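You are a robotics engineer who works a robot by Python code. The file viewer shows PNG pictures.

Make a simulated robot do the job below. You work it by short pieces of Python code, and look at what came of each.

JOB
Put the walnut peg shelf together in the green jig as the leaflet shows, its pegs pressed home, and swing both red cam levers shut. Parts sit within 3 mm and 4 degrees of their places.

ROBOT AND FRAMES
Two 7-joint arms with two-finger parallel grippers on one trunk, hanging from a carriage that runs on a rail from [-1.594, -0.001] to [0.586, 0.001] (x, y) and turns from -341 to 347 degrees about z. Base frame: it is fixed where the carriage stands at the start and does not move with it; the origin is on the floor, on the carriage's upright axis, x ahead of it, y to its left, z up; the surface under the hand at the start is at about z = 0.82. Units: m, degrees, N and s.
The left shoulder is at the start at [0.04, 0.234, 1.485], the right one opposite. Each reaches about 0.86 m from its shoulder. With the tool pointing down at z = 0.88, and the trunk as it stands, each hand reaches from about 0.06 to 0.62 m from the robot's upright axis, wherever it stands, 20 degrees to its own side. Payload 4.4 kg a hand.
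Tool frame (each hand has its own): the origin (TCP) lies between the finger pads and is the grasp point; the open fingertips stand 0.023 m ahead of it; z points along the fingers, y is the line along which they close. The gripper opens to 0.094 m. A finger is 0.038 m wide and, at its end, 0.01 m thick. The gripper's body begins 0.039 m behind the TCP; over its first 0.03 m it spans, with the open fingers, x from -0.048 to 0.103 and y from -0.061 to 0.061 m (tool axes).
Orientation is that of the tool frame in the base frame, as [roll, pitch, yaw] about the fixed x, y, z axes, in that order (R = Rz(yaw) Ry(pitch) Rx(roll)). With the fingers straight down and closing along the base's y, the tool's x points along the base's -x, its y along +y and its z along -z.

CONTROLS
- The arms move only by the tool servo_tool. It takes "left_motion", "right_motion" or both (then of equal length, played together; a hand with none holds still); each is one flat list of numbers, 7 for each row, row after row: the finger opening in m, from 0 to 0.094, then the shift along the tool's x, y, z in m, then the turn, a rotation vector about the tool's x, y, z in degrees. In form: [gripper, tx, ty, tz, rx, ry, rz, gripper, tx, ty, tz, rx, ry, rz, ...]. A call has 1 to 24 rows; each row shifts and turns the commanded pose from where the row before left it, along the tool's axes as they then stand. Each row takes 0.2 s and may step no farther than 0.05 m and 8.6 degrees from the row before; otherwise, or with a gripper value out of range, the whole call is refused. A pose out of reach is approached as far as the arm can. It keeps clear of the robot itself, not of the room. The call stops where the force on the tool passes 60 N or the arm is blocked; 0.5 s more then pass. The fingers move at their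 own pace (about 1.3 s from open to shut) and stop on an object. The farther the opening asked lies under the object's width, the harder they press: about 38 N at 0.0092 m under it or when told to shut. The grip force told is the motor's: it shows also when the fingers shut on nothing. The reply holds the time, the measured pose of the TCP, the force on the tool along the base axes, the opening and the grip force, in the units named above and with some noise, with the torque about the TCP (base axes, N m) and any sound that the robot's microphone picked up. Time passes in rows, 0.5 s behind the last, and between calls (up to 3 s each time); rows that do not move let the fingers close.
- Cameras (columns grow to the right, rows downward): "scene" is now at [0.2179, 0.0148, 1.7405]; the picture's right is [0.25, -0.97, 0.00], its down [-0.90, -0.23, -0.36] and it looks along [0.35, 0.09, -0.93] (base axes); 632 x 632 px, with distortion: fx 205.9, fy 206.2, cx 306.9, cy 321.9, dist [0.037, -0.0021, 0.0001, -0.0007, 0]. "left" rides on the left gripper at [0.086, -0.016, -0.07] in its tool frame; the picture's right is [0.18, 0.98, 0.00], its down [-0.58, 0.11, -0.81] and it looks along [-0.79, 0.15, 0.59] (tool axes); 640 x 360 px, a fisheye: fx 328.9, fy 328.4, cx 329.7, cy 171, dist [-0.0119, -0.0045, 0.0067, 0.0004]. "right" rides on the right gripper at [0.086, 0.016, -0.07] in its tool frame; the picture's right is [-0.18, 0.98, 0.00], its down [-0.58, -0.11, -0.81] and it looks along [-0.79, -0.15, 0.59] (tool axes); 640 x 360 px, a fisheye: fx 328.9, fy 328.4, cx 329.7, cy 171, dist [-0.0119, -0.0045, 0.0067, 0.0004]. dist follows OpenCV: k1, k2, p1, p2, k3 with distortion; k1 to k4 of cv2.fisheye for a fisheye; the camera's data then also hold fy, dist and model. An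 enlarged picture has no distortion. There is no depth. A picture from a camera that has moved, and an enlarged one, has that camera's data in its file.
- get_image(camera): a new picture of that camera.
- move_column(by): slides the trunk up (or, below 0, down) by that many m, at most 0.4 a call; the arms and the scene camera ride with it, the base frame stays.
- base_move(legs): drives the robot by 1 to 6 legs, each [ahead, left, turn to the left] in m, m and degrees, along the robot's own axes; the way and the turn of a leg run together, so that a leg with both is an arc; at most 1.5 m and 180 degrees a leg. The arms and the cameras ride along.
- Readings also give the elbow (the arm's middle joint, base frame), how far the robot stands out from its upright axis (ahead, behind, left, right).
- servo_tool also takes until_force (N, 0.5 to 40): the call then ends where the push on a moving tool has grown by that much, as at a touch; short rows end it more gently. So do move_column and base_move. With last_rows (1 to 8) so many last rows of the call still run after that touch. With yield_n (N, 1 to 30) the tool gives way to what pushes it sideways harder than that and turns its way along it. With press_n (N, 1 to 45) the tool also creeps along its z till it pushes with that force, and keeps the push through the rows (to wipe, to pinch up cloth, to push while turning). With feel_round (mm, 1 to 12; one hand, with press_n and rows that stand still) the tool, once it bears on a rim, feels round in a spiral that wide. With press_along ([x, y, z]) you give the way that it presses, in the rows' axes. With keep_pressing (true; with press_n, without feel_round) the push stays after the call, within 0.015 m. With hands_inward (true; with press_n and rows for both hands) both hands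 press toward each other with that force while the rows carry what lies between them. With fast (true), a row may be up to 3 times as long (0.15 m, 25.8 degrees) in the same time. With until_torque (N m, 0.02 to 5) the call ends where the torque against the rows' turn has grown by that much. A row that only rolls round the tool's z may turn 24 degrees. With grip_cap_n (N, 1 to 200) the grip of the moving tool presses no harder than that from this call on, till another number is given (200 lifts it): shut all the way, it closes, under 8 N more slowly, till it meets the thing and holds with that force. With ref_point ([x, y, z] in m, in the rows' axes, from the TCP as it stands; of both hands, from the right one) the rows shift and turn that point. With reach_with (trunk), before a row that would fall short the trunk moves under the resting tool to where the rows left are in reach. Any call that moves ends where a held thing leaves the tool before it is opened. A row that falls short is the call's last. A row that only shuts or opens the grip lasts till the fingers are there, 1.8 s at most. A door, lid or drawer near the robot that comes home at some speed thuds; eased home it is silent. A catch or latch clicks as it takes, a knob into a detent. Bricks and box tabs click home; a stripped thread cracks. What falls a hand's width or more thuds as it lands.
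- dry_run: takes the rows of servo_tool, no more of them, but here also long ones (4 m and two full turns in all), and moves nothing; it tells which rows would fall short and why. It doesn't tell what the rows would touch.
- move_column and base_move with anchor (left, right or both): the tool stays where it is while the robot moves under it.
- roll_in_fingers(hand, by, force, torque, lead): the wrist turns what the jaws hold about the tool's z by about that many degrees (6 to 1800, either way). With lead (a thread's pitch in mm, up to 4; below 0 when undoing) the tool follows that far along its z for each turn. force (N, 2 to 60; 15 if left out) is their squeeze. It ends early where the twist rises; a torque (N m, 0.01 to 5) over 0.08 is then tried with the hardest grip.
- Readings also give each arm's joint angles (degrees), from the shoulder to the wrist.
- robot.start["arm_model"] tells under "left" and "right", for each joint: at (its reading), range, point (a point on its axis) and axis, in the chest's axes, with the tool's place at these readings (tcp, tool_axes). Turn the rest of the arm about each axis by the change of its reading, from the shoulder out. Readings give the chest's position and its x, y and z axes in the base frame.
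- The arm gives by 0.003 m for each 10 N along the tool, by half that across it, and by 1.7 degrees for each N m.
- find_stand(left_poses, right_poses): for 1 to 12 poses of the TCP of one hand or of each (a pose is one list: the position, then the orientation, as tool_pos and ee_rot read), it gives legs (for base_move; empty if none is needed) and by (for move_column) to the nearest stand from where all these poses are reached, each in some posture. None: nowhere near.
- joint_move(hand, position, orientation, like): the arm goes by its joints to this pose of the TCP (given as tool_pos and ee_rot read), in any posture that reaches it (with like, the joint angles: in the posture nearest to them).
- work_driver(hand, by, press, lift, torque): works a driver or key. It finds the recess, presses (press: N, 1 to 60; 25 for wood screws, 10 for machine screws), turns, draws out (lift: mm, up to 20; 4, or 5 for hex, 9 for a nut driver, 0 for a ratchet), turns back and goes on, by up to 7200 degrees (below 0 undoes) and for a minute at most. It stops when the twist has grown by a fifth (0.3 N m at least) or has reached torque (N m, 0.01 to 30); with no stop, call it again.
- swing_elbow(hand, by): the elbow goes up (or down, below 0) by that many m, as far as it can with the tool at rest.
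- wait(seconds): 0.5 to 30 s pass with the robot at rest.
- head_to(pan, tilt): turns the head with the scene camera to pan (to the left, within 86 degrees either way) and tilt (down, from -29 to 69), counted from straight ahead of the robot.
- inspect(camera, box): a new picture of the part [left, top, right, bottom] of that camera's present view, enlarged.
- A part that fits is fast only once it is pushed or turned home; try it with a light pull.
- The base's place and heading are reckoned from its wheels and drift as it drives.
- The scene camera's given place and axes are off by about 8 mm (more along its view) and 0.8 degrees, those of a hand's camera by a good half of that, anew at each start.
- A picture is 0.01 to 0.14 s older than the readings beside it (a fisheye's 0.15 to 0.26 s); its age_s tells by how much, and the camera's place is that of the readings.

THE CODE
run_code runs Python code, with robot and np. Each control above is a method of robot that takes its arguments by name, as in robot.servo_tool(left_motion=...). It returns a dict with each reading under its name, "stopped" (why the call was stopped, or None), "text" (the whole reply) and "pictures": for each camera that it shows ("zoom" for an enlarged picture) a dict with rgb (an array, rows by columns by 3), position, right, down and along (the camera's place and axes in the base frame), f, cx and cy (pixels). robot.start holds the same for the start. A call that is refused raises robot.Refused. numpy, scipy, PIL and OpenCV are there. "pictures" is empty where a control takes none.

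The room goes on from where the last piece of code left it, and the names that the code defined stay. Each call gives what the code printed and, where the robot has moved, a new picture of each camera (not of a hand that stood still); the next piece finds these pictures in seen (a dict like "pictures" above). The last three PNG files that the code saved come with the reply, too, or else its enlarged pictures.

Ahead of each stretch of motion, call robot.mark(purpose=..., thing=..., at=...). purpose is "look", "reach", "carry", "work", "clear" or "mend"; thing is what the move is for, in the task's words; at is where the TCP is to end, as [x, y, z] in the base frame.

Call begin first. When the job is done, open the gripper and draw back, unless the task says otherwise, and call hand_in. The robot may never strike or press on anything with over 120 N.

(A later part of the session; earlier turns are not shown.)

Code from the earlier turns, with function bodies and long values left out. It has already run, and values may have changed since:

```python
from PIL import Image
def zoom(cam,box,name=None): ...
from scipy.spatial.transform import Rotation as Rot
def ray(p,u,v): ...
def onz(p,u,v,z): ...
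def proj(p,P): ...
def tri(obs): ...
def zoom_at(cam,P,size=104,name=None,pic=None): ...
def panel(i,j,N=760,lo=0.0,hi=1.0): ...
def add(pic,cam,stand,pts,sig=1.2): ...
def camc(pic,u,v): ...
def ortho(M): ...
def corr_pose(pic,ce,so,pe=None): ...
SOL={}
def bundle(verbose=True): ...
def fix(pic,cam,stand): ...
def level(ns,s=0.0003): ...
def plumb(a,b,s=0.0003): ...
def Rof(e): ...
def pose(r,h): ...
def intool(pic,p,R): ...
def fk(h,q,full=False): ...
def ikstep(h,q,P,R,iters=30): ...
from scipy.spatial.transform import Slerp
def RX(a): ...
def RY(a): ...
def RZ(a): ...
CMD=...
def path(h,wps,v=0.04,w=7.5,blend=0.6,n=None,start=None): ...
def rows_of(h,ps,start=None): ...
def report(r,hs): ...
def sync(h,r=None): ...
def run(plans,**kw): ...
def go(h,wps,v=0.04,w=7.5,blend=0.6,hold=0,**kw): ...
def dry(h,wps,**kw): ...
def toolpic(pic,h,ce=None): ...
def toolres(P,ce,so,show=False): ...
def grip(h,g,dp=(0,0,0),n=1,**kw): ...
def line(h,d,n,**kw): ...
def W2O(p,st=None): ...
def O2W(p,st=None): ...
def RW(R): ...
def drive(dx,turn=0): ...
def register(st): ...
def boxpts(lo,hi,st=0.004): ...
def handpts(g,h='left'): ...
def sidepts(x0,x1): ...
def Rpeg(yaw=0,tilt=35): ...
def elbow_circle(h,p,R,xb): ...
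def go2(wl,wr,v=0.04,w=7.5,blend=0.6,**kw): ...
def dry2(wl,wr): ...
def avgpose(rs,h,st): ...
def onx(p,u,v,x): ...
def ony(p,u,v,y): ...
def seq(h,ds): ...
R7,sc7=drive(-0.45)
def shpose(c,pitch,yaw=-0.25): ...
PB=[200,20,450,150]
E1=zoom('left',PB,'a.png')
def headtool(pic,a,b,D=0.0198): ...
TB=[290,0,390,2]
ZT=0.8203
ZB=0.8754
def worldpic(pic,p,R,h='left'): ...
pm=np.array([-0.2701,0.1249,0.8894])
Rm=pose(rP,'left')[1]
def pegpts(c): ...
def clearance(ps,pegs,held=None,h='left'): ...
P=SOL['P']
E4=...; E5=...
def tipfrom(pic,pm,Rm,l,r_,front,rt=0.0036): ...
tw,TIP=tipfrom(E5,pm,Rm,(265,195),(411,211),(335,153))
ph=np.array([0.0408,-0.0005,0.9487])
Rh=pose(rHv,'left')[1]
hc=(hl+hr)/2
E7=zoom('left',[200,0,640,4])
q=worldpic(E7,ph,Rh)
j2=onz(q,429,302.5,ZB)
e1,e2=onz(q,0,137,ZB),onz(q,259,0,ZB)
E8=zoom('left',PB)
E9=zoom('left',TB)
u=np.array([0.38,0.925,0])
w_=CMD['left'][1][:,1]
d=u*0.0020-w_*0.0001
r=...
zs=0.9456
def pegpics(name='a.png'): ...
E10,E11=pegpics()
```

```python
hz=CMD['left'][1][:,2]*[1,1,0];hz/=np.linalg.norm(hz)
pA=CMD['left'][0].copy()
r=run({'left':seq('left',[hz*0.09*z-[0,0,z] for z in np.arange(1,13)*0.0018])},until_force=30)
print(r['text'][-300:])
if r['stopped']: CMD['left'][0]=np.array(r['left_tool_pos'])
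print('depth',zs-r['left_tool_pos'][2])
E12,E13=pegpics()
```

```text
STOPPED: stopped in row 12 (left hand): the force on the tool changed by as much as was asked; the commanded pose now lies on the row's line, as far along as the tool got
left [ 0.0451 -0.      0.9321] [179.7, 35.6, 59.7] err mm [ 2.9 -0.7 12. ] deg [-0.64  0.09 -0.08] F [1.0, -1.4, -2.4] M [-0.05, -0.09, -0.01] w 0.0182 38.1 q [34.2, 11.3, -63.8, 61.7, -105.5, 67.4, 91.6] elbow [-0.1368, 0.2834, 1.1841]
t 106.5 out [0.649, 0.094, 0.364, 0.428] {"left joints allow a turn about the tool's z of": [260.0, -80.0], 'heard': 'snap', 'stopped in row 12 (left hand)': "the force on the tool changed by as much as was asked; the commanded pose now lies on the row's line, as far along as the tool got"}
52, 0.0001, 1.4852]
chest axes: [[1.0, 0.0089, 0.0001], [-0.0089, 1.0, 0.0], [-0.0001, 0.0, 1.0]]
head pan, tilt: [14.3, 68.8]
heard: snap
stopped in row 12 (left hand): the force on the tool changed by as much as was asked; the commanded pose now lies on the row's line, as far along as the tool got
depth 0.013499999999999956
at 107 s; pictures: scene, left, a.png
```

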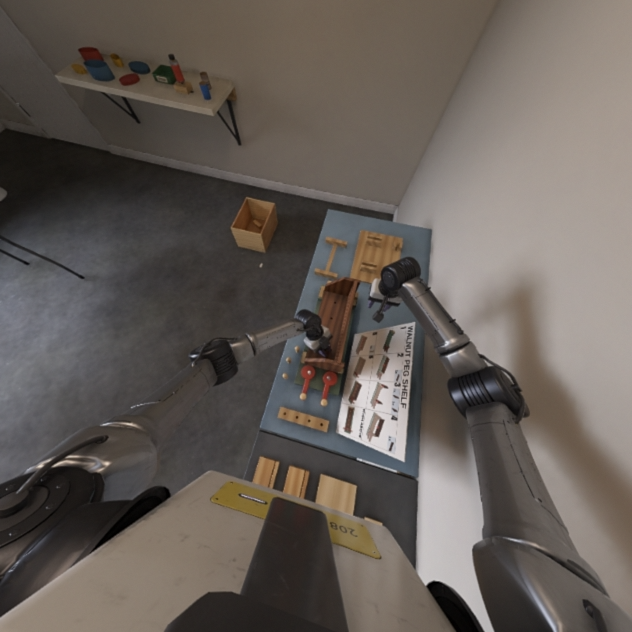

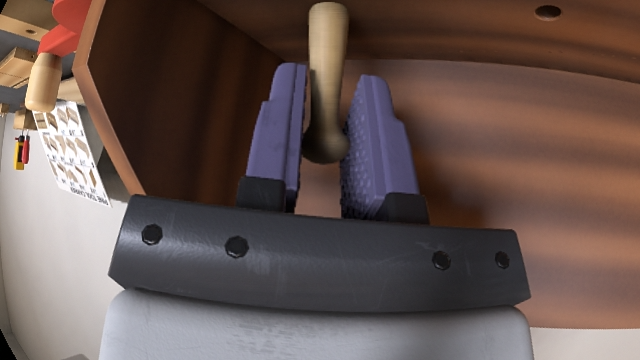

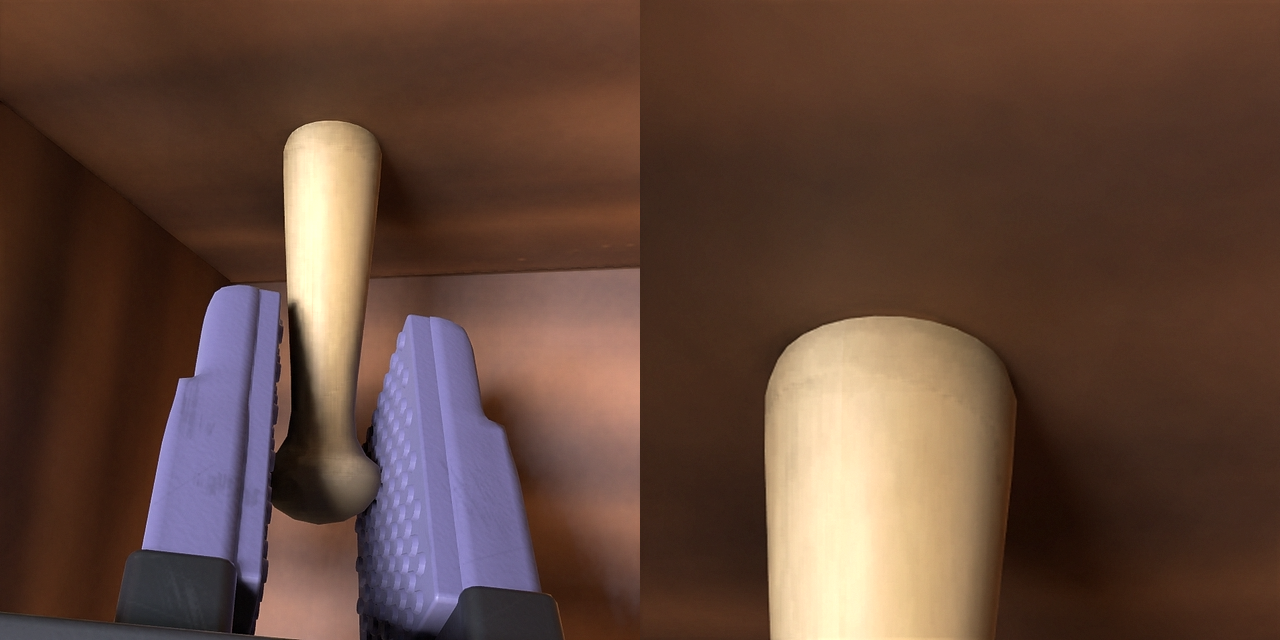

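```python
rK=r
def pegaxis(pic,R,le,re):
    # silhouette edge points (base, neck) left and right -> lean across the view, degrees
    q=worldpic(pic,np.zeros(3),R);m=[]
    for a,b in zip(le,re):
        d=ray(q,*a)[1]+ray(q,*b)[1];m.append(d/np.linalg.norm(d))
    n=np.cross(m[0],m[1]);n/=np.linalg.norm(n);return np.degrees(np.arcsin(n[2]))
print('standing',pegaxis(E1,Rm,[(302,140),(290,390)],[(398,150),(356,397)]))
print('half in',pegaxis(E10,Rm,[(308,142),(299,390)],[(404,152),(363,397)]))
print('now',pegaxis(E12,pose(rK,'left')[1],[(283,148),(291,405)],[(382,155),(357,410)]))
E14=zoom('left',[300,0,356,10],'a.png')
E15=zoom_at('scene',P['j1']+[0,0,0.03],40,'b.png',sc7)
```

```text
standing 0.2773833894874292
half in 0.6660342068793189
now 4.351574697146222
at 107 s; pictures: a.png, b.png
```

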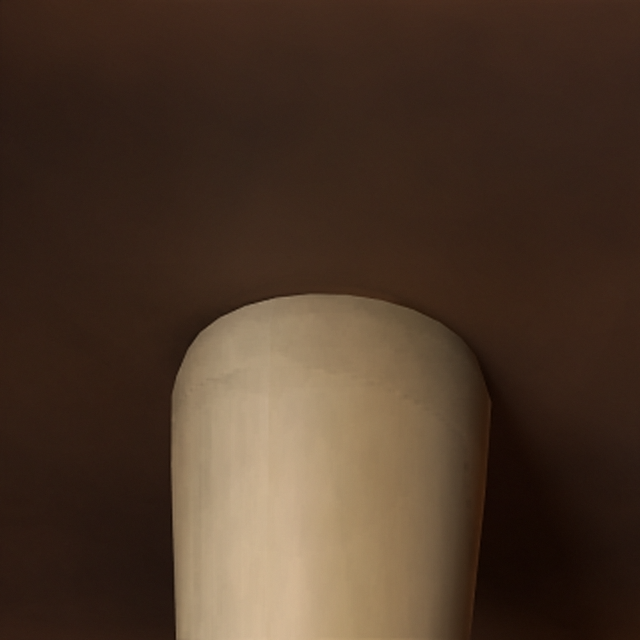

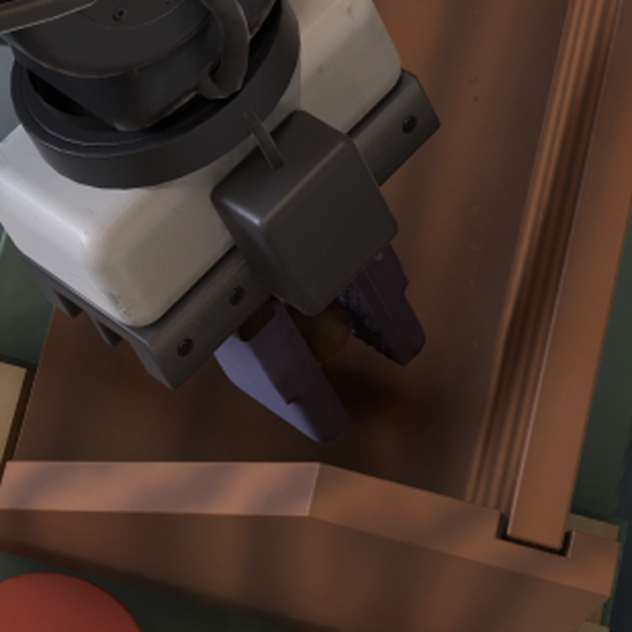

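```python
robot.mark(purpose="mend",thing="first peg",at=[0.042,0.002,0.932])
w_=CMD['left'][1][:,1].copy()
r=run({'left':seq('left',[-w_*x for x in (0.001,0.002,0.003,0.0036,0.0036,0.0036)])},until_force=8)
E16,E17=pegpics()
```

```text
left [0.0442 0.0003 0.932 ] [179.2, 35.6, 59.3] err mm [ 2.2 -1.5 -0.1] deg [-0.85 -0.26 -0.19] F [2.5, -1.7, -2.7] M [-0.11, -0.21, 0.01] w 0.0182 38.5 q [33.9, 11.6, -63.8, 62.3, -105.6, 67.0, 91.6] elbow [-0.1381, 0.2849, 1.1816]
t 107.9 out [0.649, 0.094, 0.366, 0.428] {'left_mean force': [3.06, -1.71, -3.17], 'right_mean force': [0.05, 0.46, 0.24], "left joints allow a turn about the tool's z of": [260.0, -80.0]}
at 108 s; pictures: scene, a.png
```

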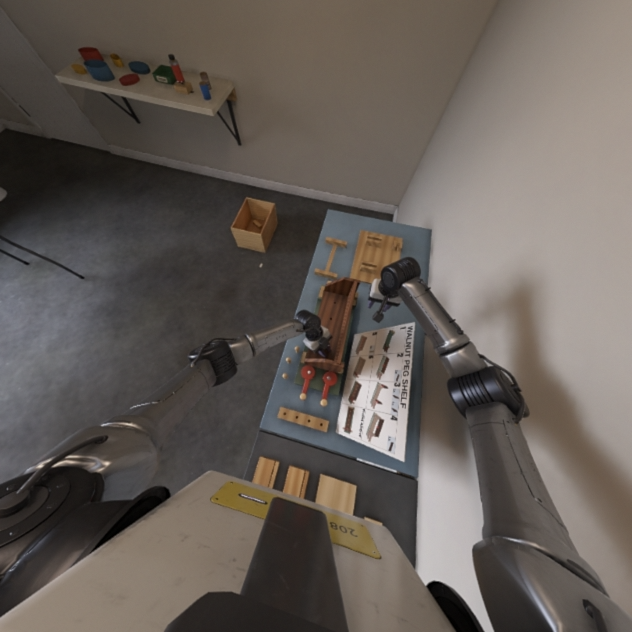

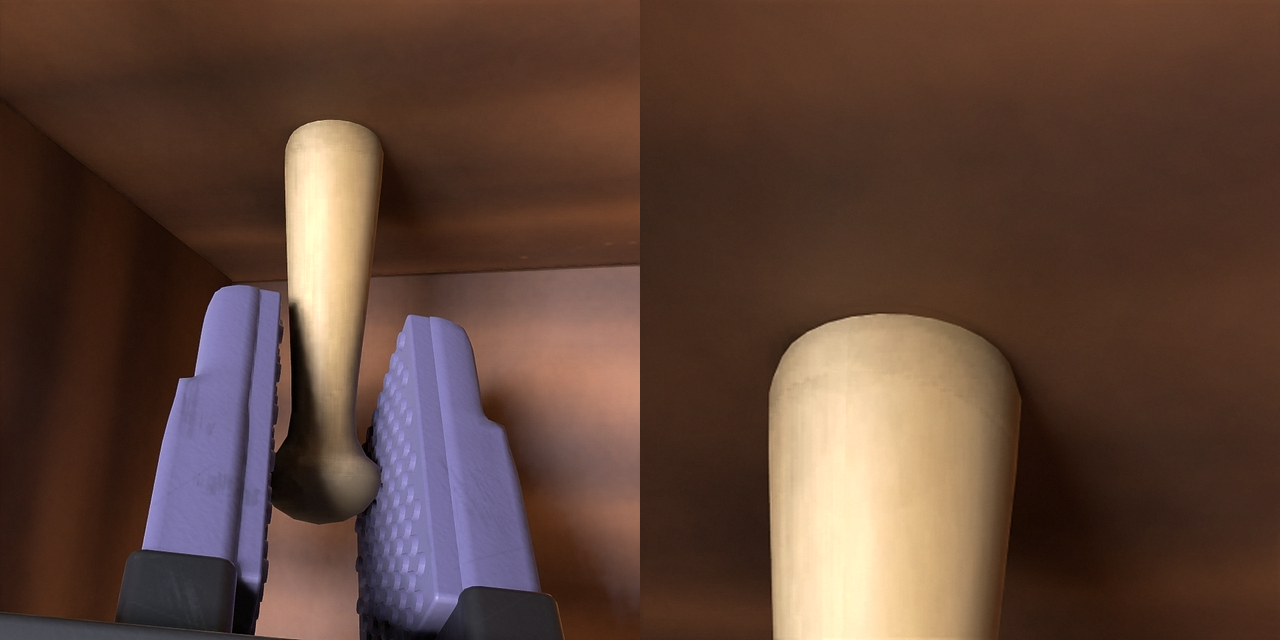

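```python
p,R,g=CMD['left']
ps=[(p,Rot.from_rotvec(hz*a,degrees=True).as_matrix()@R,0.0) for a in (1.2,2.5,3.7,3.7,3.7)]
if clearance(ps,[P['P1'],P['P2'],P['P4']])>=4:
    r=run({'left':ps},until_force=8)
E16,E17=pegpics()
```

```text
clearance [13, 13, 12, 12, 12]
left [0.0417 0.0014 0.9328] [175.7, 35.6, 57.4] err mm [-0.3 -0.4  0.7] deg [-0.48  0.52 -0.09] F [-2.2, 0.6, 0.7] M [0.02, 0.13, -0.02] w 0.0182 37.4 q [32.9, 12.8, -63.4, 64.5, -106.2, 64.8, 90.6] elbow [-0.1451, 0.2949, 1.1814]
t 109.1 out [0.649, 0.094, 0.374, 0.428] {'left_mean force': [-2.17, 0.24, 0.64], 'right_mean force': [-0.01, 0.02, -0.06], "left joints allow a turn about the tool's z of": [260.0, -80.0]}
at 109 s; pictures: scene, left, a.png
```

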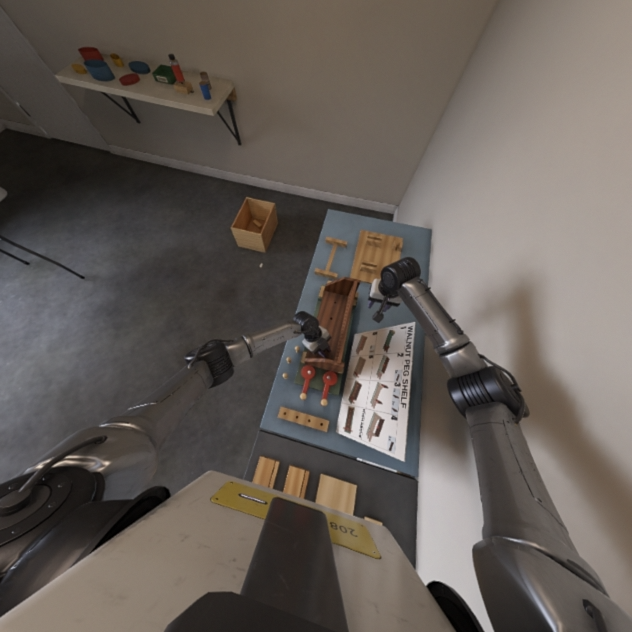

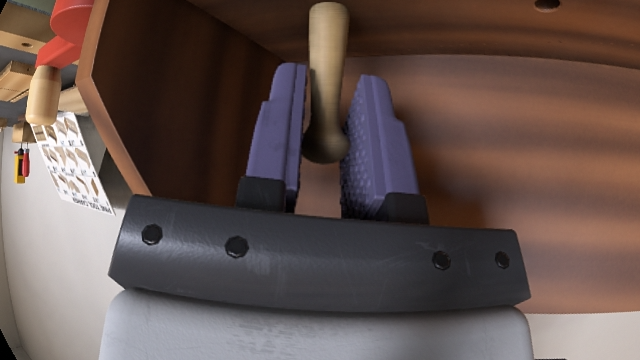

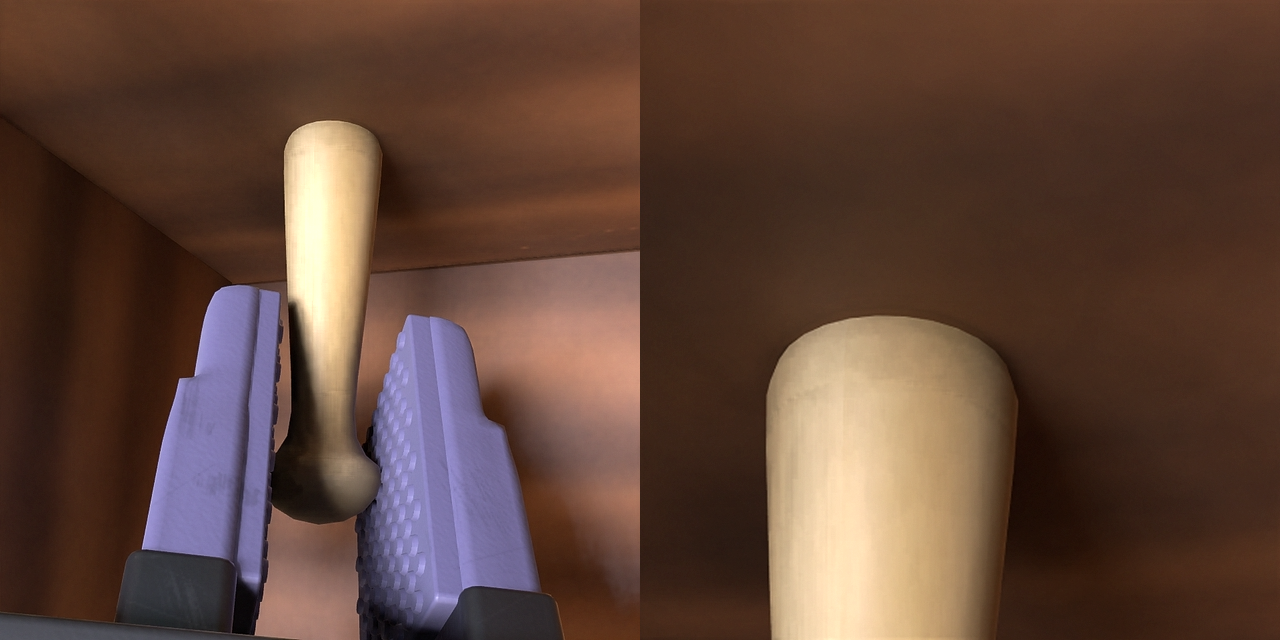

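```python
robot.mark(purpose="work",thing="first peg",at=[0.0415,0.0015,0.932])
CMD['left'][0]=CMD['left'][0].copy()
r=run({'left':seq('left',[(-0.0008,0.0002,-z) for z in np.arange(1,7)*0.0014])},until_force=16)
if r['stopped']: CMD['left'][0][2]=r['left_tool_pos'][2]
z0=r['left_tool_pos'][2]
Ea=zoom('left',PB)
r=run({'left':seq('left',[(0,0,z) for z in (0.0008,0.0016,0.0016,0.0016)])})
print('rise',r['left_tool_pos'][2]-z0)
Eb=zoom('left',PB)
Image.fromarray(np.clip(np.hstack([Ea['rgb'],Eb['rgb']])*1.3,0,255).astype(np.uint8)).save('a.png')
```

```text
STOPPED: stopped in row 6 (left hand): the force on the tool changed by as much as was asked; the commanded pose now lies on the row's line, as far along as the tool got
left [0.044  0.0008 0.932 ] [174.5, 35.8, 56.7] err mm [ 2.8 -1.2  8.3] deg [-1.18 -0.19 -0.1 ] F [3.1, 0.0, -1.7] M [-0.09, -0.2, 0.03] w 0.0181 37.7 q [32.7, 12.9, -63.3, 64.4, -106.2, 64.0, 89.9] elbow [-0.1431, 0.2923, 1.1789]
t 111.1 out [0.649, 0.094, 0.374, 0.428] {"left joints allow a turn about the tool's z of": [260.0, -80.0], 'stopped in row 6 (left hand)': "the force on the tool changed by as much as was asked; the commanded pose now lies on the row's line, as far along as the tool got"}
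left [0.0419 0.0008 0.9313] [174.9, 35.7, 57.1] err mm [ 0.7 -1.2 -2.3] deg [-0.92  0.02  0.07] F [2.7, -1.7, -2.6] M [-0.06, -0.2, 0.03] w 0.0181 38.0 q [32.6, 13.0, -63.4, 64.7, -106.3, 64.1, 90.5] elbow [-0.1431, 0.2923, 1.1789]
t 112.0 out [0.649, 0.094, 0.375, 0.428] {'left_mean force': [2.5, -1.17, -3.53], 'right_mean force': [0.17, -0.18, 0.21], "left joints allow a turn about the tool's z of": [260.0, -80.0]}
rise -0.0007000000000000339
at 112 s; pictures: scene, a.png
```

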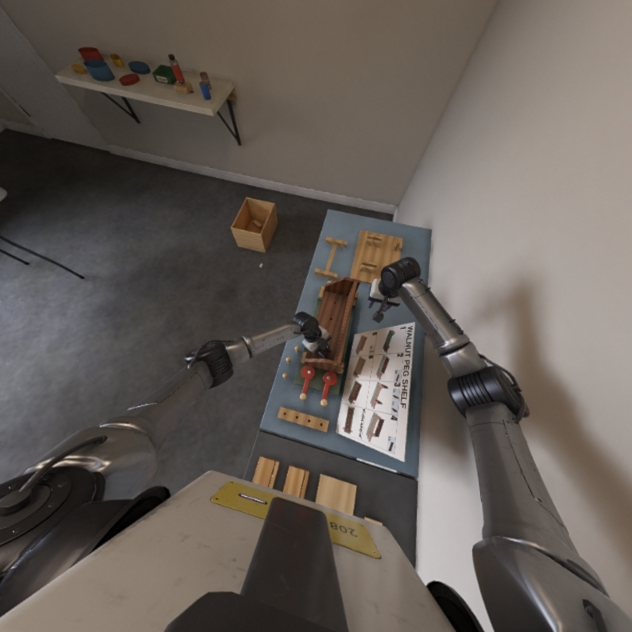

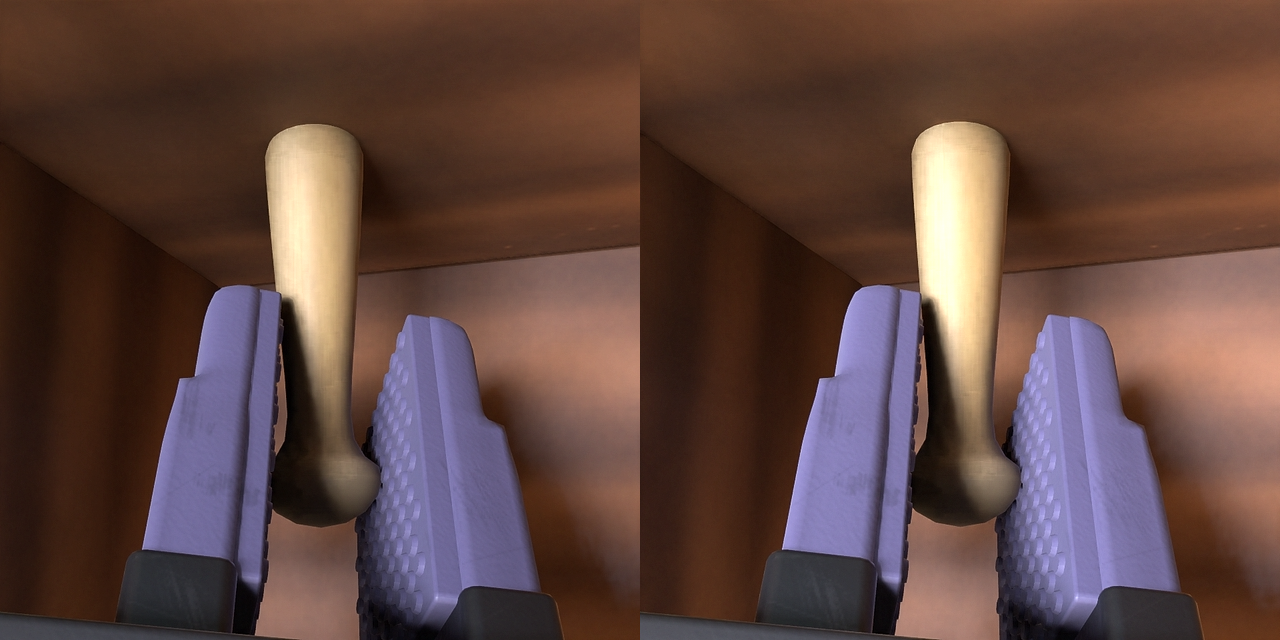

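```python
print('lean held',pegaxis(Eb,pose(r,'left')[1],[(271,150),(288,405)],[(370,155),(353,410)]))
p,R,g=CMD['left']
robot.mark(purpose="clear",thing="first peg",at=[0.07,0.08,0.98])
r=run({'left':[(p-[0,0,0.001],R,0.034)]*3})
Ec,Ed=pegpics()
E15=zoom_at('scene',P['j1']+[0,0,0.03],40,'b.png',sc7)
```

```text
lean held 2.4204770549013697
left [0.0409 0.0016 0.9326] [175.2, 35.6, 57.0] err mm [-0.3 -0.4 -0. ] deg [-0.7   0.17 -0.2 ] F [0.2, 0.2, 0.7] M [-0.02, 0.0, 0.0] w 0.0337 0.1 q [32.8, 12.9, -63.5, 64.6, -106.2, 64.4, 90.2] elbow [-0.144, 0.2945, 1.1824]
t 112.7 out [0.649, 0.094, 0.375, 0.428] {'left_mean force': [0.55, 0.02, 0.0], 'right_mean force': [-0.37, -0.16, -0.21], "left joints allow a turn about the tool's z of": [260.0, -80.0]}
at 113 s; pictures: scene, left, a.png, b.png
```

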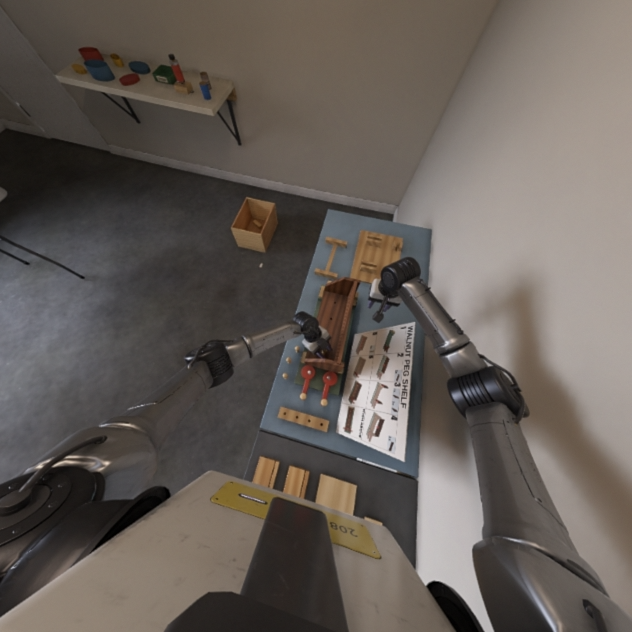

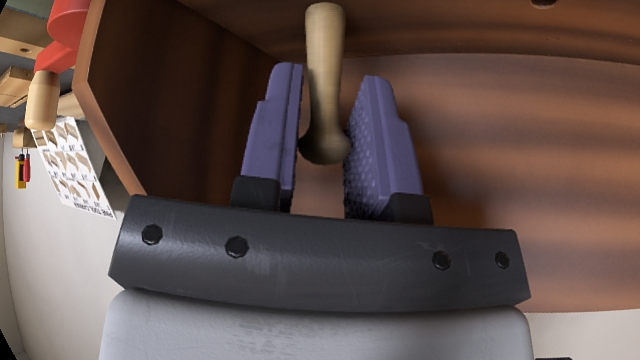

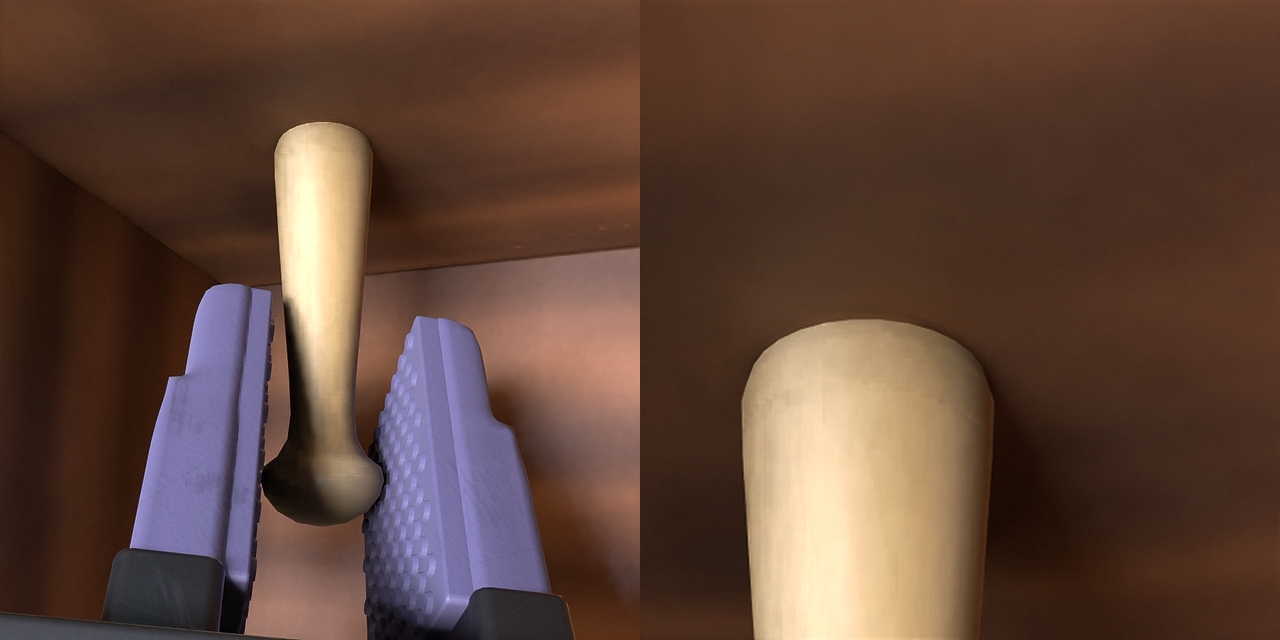

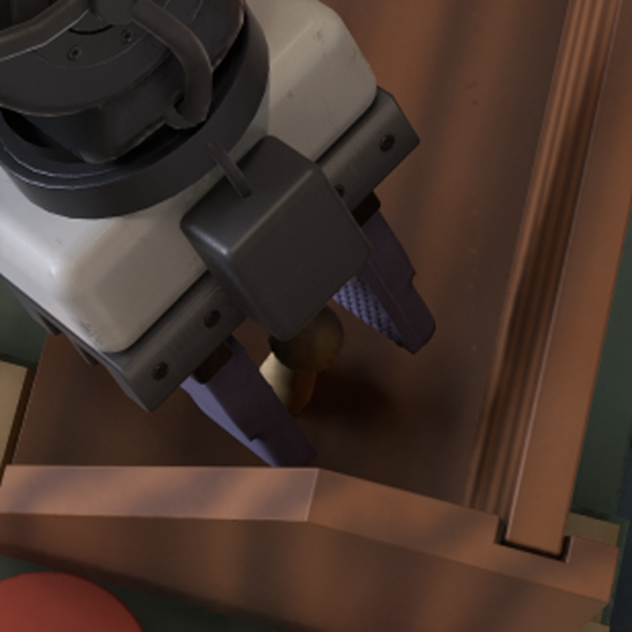

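```python
rO=r
Ec,Ed=pegpics()
E15=zoom_at('scene',P['j1']+[0,0,0.03],20,None,sc7)
Image.fromarray(np.clip(E15['rgb']*2.0,0,255).astype(np.uint8)).save('b.png')
```

```text
at 113 s; pictures: a.png, b.png
```

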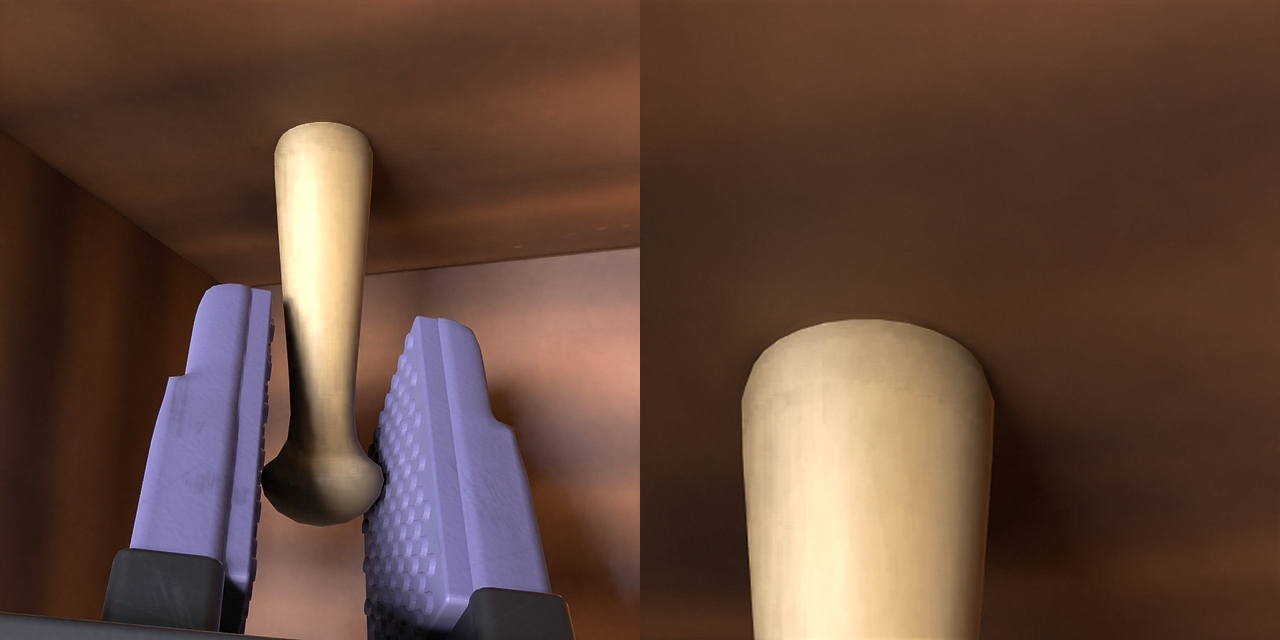

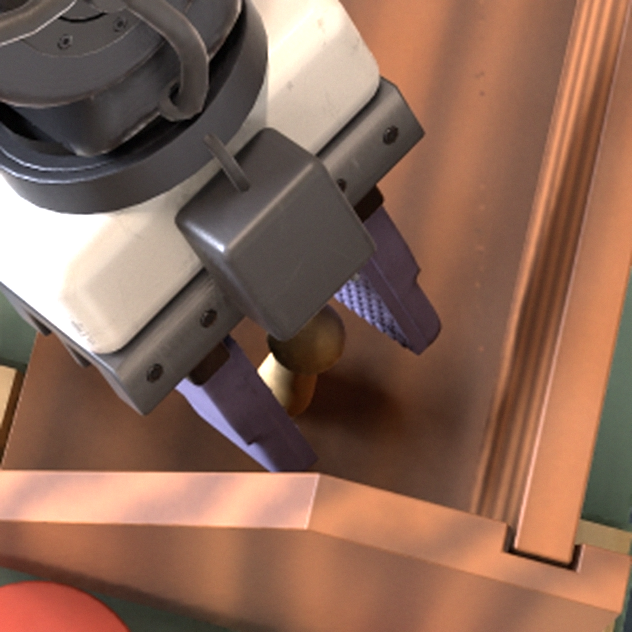

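```python
print('lean free',pegaxis(Ec,pose(rO,'left')[1],[(274,150),(290,406)],[(372,154),(357,410)]))
P=SOL['P'];INS=[P['j1']+[0,0,0.054]]
def fetch(name,yaw,others):
    p,R,_=CMD['left'];Rq=RW(Rpeg(yaw,35));g=W2O(P[name])-Rq[:,2]*0.008+[0,0,0.001]
    wl=[(p-R[:,2]*0.04,R,0.034,0.02),(np.array([p[0]+0.01*np.sign(0.165-p[0]),0.10,0.975]),Slerp([0,1],Rot.from_matrix([R,Rq]))(0.4).as_matrix(),0.034),(g+[0,0.006,0.055],Rq,0.034),(g,Rq,0.034,0.018)]
    ps=path('left',wl,blend=0.5)
    ok=clearance(ps,INS+[P[n] for n in others+[name]]);dry('left',wl)
    assert ok>=3
    robot.mark(purpose="reach",thing="next peg",at=list(map(float,g)))
    return run({'left':ps})
r=fetch('P4',0,['P1','P2']);rQ=r
E1=zoom('left',PB,'a.png')
E15=zoom_at('scene',P['j1']+[0.03,0,0.03],50,'b.png',sc7)
```

```text
lean free 2.7535749246545196
clearance [3, 3, 8, 20, 33, 44, 38, 31, 23, 11, 7, 7, 7]
13 every row is in reach
left [-0.0919  0.1303  0.8912] [-179.6, 35.6, 90.1] err mm [-0.4  0.4 -0.8] deg [-0.6   0.33 -0.09] F [-0.1, 0.0, 0.6] M [0.0, 0.01, -0.02] w 0.0337 0.0 q [8.6, 35.6, -57.1, 91.7, -118.4, 45.0, 119.4] elbow [-0.2942, 0.4323, 1.1709]
t 115.7 out [0.649, 0.094, 0.515, 0.428] {"left joints allow a turn about the tool's z of": [360.0, -90.0]}
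at 116 s; pictures: scene, left, a.png, b.png
```

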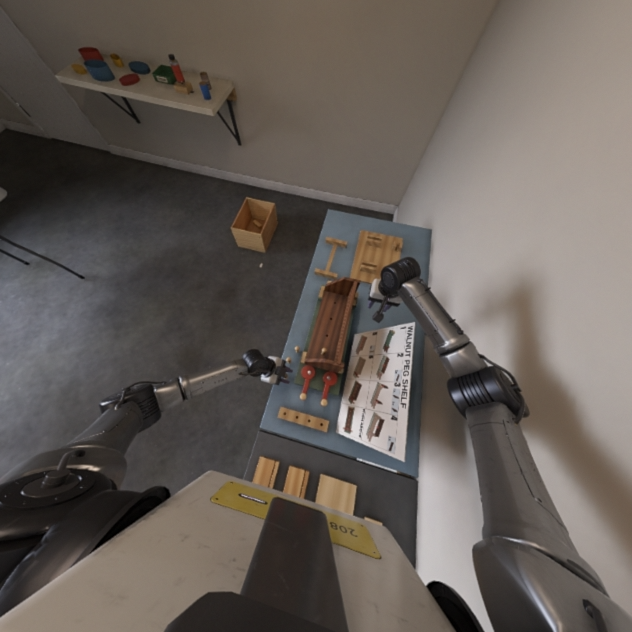

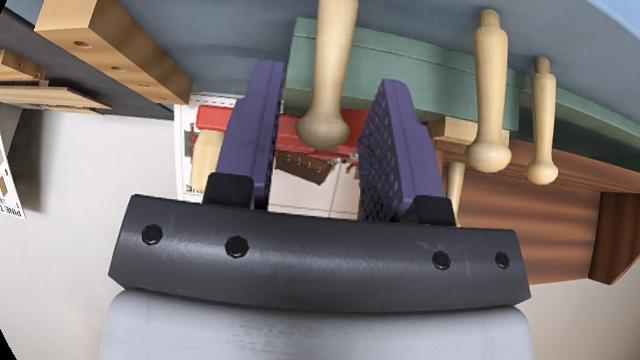

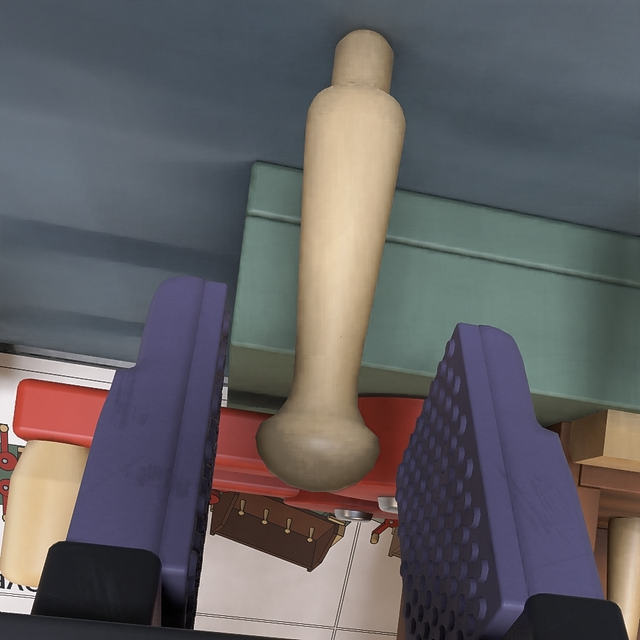

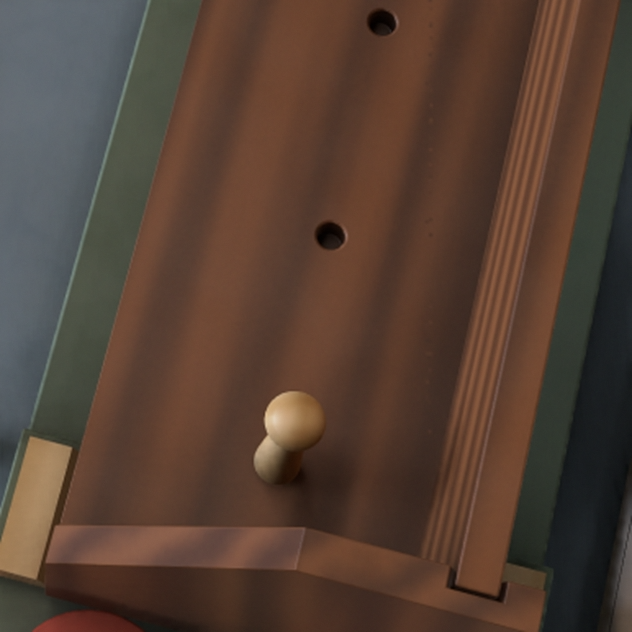

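```python
q=fix(E15,'scene',7)
j2,j3=onz(q,331,236,ZB),onz(q,382.5,22.5,ZB);j1=2*j2-j3
hd=onz(q,294.5,421,ZB+0.0535);bs=onz(q,277.5,461,ZB+0.003)
print(j2,j3,j1,'head',hd,'base',bs,'lean',np.degrees((hd-j1)[:2]/0.058))
print('near side',onz(q,306,527,1.005),onz(q,299,570,1.005))
print(headtool(E1,(256,441),(381,450)),pegaxis(E1,pose(rQ,'left')[1],[(307,112),(294,372)],[(406,122),(359,379)]))
```

```text
[ 0.1212 -0.0025  0.8754] [ 0.205  -0.0025  0.8754] [ 0.0373 -0.0025  0.8754] head [ 0.0394 -0.0035  0.9289] base [ 0.0377 -0.0027  0.8784] lean [ 2.0253 -1.0064]
near side [-0.0099 -0.0114  1.005 ] [-0.0224 -0.0123  1.005 ]
[ 0.0011 -0.0009  0.0092] 0.23188364231952385
at 116 s; pictures: none, as the robot has not moved
```

```python
HOLE={i+1:j2+(j3-j2)*(i-1) for i in range(4)}
INS=[HOLE[1]+[0.002,-0.001,0.054]]
def grab(dy):
    p,R,_=CMD['left'];p2=p+R[:,1]*dy
    return run({'left':[(p2,R,0.03)]+[(p2,R,0.0)]*4})
def carry(i,others,zg,via=None):
    p,R,_=CMD['left'];p=p.copy()
    hzv=R[:,2]*[1,1,0];hzv/=np.linalg.norm(hzv)
    t=W2O(HOLE[i])+(p-W2O(zg))*[1,1,0]-hzv*0.0015;t[2]=p[2]+0.056
    wl=[(p+[0,0,0.06],R,0,0.025),(p+[0.03,-0.003,0.095],R,0),(t-hzv*0.10+[0,0,0.038],R,0),(t-hzv*0.005+[0,0,0.022],R,0,0.03),(t+[0,0,0.004],R,0,0.015)]
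    ps=path('left',wl)
    ok=clearance(ps,INS+[P[n] for n in others],TIP);dry('left',wl+[(t-[0,0,0.022],R,0)])
    assert ok>=6
    robot.mark(purpose="carry",thing="peg %d"%i,at=list(map(float,t)))
    return run({'left':ps})
def hoverpics():
    a=zoom('left',PB);b=zoom('left',TB);c=zoom('left',[60,0,600,4])
    Image.fromarray(np.clip(np.hstack([a['rgb'],b['rgb']])*1.5,0,255).astype(np.uint8)).save('a.png');Image.fromarray(np.clip(c['rgb']*1.4,0,255).astype(np.uint8)).save('b.png')
    return a,b,c
r=grab(-0.0009);rP2=r
assert 0.016<r['left_width']<0.021
G2=zoom('left',TB,'c.png')
r=carry(2,['P1','P2'],P['P4']);rH2=r
Ha,Hb,Hc=hoverpics()
```

```text
left [-0.0924  0.1301  0.8911] [-179.5, 35.4, 90.1] err mm [ 0.   0.2 -0.9] deg [-0.4   0.41 -0.14] F [0.1, -0.4, 0.8] M [-0.03, 0.02, 0.03] w 0.0179 38.1 q [8.6, 35.6, -57.1, 91.8, -118.5, 45.0, 119.4] elbow [-0.2941, 0.4332, 1.1697]
t 117.5 out [0.649, 0.094, 0.515, 0.428] {'left_mean force': [-0.16, -0.12, 0.57], 'right_mean force': [-0.1, -0.07, 0.43], "left joints allow a turn about the tool's z of": [360.0, -90.0]}
clearance [34, 35, 35, 41, 26, 24, 24, 24, 45, 72, 66, 54, 38, 30, 29]
15 every row is in reach
left [0.122  0.0022 0.9521] [-179.5, 35.4, 90.1] err mm [ 1.5 -1.   0.1] deg [-0.4   0.41 -0.14] F [0.1, 0.7, 0.7] M [-0.03, 0.01, 0.04] w 0.0179 38.1 q [34.8, 9.9, -56.2, 58.9, -112.1, 56.8, 114.7] elbow [-0.1315, 0.2744, 1.1887]
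t 121.0 out [0.649, 0.094, 0.358, 0.427] {"left joints allow a turn about the tool's z of": [290.0, -60.0]}
at 121 s; pictures: scene, left, c.png, a.png, b.png
```

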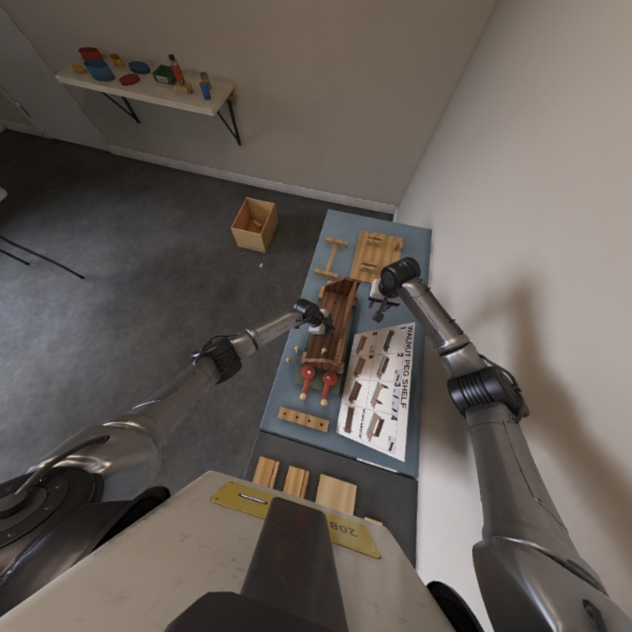

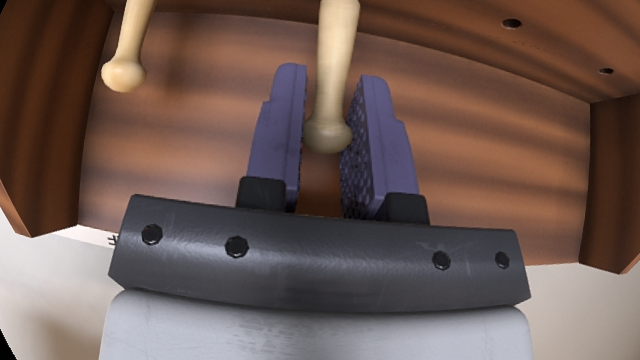

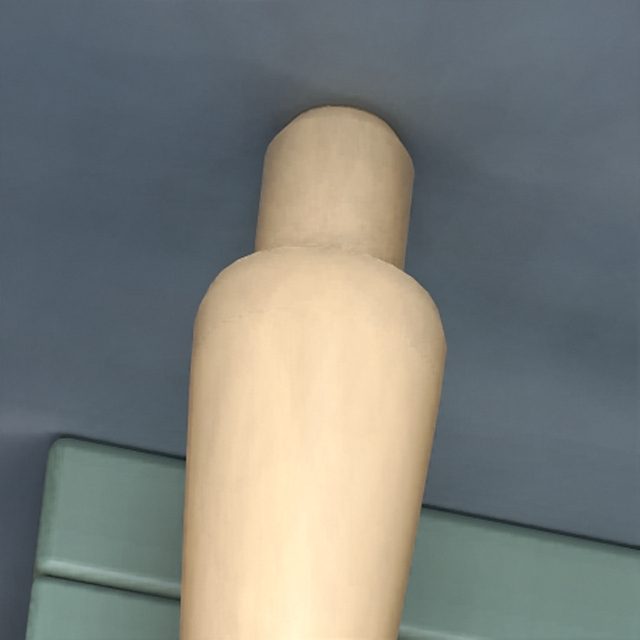

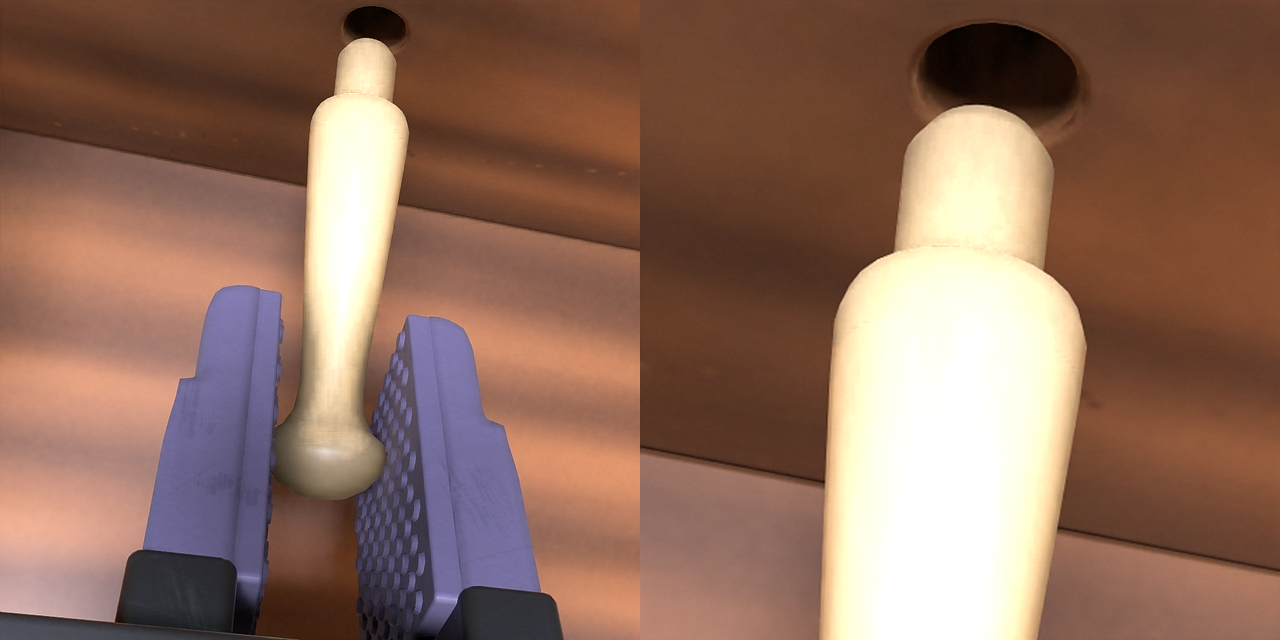

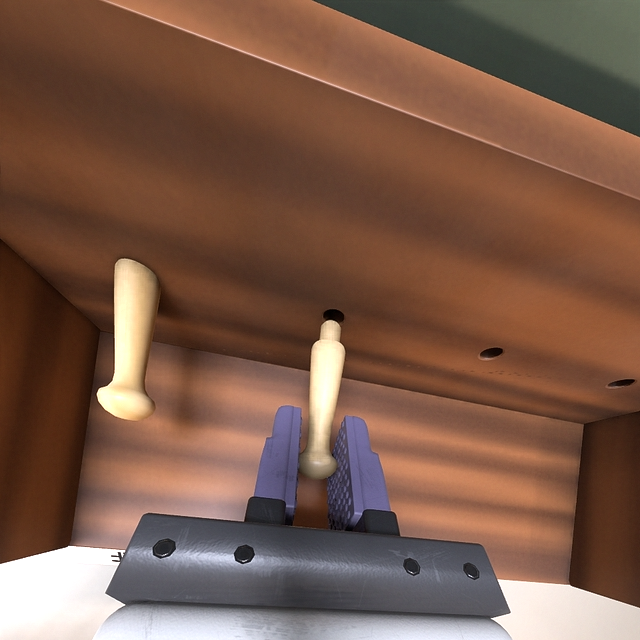

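```python
def slope(q,uv):
    d=ray(q,*uv)[1];return -d[2]/np.linalg.norm(d[:2])
def align(R,pa,pb,top,front,tl,tr,hl,hr,H,Leff=None):
    qa,qb=worldpic(pa,np.zeros(3),R),worldpic(pb,np.zeros(3),R);o=qb['position']
    ds=slope(qb,front)-slope(qa,top)
    hole=(onz(qb,*hl,o[2]-H)+onz(qb,*hr,o[2]-H))/2-o
    m=(ray(qb,*tl)[1]+ray(qb,*tr)[1])*[1,1,0];u=m/np.linalg.norm(m)
    if Leff is None: return ds,hole@u,slope(qb,front)
    D=Leff/ds;tipz=-(D-0.004)*slope(qb,front)
    print('D tip',round(D,4),'D hole',round(hole@u,4),'gap',round(H+tipz,4),'hole dia',np.linalg.norm(onz(qb,*hl,o[2]-H)-onz(qb,*hr,o[2]-H)).round(4))
    return (hole-u*D)*[1,1,0],H+tipz
ds,Dh,sf=align(Rh,E4,E5,(322,508),(335,153),(265,195),(411,211),(265,122),(448,140),0.0823)
LEFF=(Dh+0.0029)*ds;print(Dh,LEFF,'gap1',0.0823-(Dh+0.0029-0.004)*sf)
def camheight(R,pc,holes,edge):
    q=worldpic(pc,np.zeros(3),R);o=q['position'];H=0.083
    hs=np.array([onz(q,*uv,o[2]-H) for uv in holes]);es=np.array([onz(q,*uv,o[2]-H) for uv in edge])
    d=(es[1]-es[0]);d/=np.linalg.norm(d);ed=[np.linalg.norm(np.cross(h-es[0],d)) for h in hs]
    sp=np.linalg.norm(np.diff(hs,axis=0),axis=1)
    print('H by spacing',H*0.0838/sp,'by edge',H*0.065/np.array(ed))
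R_=pose(rH2,'left')[1]
camheight(R_,Hc,[(333.5,317),(491,354.5),(621.5,384)],[(103,0),(639,203)])
print('H by reading',rH2['left_tool_pos'][2]+(R_@toolpic(Hc,'left')['position'])[2]-ZB)
for H in (0.084,0.0845,0.085): print(align(R_,Ha,Hb,(326,499),(335,105),(265,152),(414,168),(269,74),(454,93),H,LEFF))
z=zoom('left',[90,0,190,40],'c.png')
```

```text
0.11527852194055932 0.07450280852911839 gap1 0.0023430834491164343
H by spacing [0.085  0.0858] by edge [0.0864 0.086  0.0872]
H by reading 0.08619482514576182
D tip 0.116 D hole 0.1141 gap 0.0031 hole dia 0.0115
(array([ 0.0005,  0.002 , -0.    ]), np.float64(0.0030902734218030414))
D tip 0.116 D hole 0.1147 gap 0.0036 hole dia 0.0116
(array([ 0.0006,  0.0013, -0.    ]), np.float64(0.003590273421803042))
D tip 0.116 D hole 0.1154 gap 0.0041 hole dia 0.0116
(array([ 0.0007,  0.0006, -0.    ]), np.float64(0.004090273421803042))
at 121 s; pictures: c.png
```

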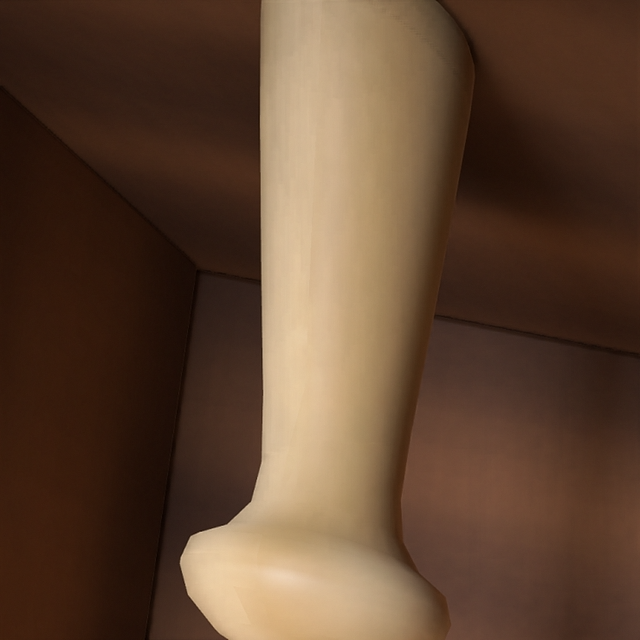

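```python
def enter(d,gap,i):
    p=CMD['left'][0]
    robot.mark(purpose="work",thing="peg %d"%i,at=list(map(float,p+[d[0],d[1],-gap-0.011])))
    zz=list(np.linspace(0.0015,gap,3))+[gap+x for x in (0.0015,0.003,0.0045)]
    r=run({'left':seq('left',[(d[0],d[1],-z) for z in zz])},until_force=6)
    if r['stopped']: CMD['left'][0][2]=r['left_tool_pos'][2]
    return r
r=enter((0.0007,0.0002),0.0047,2)
Ia,Ib=pegpics()
```

```text
STOPPED: stopped in row 6 (left hand): the force on the tool changed by as much as was asked; the commanded pose now lies on the row's line, as far along as the tool got
left [0.1221 0.0028 0.947 ] [-179.5, 35.4, 90.1] err mm [ 0.9 -0.6  4.2] deg [-0.4   0.41 -0.14] F [0.1, -0.3, 0.8] M [0.04, 0.06, 0.01] w 0.0179 38.1 q [34.8, 9.5, -56.1, 57.7, -111.7, 56.4, 113.8] elbow [-0.1302, 0.2719, 1.1887]
t 122.8 out [0.649, 0.094, 0.355, 0.428] {"left joints allow a turn about the tool's z of": [290.0, -60.0], 'stopped in row 6 (left hand)': "the force on the tool changed by as much as was asked; the commanded pose now lies on the row's line, as far along as the tool got"}
at 123 s; pictures: scene, left, a.png
```

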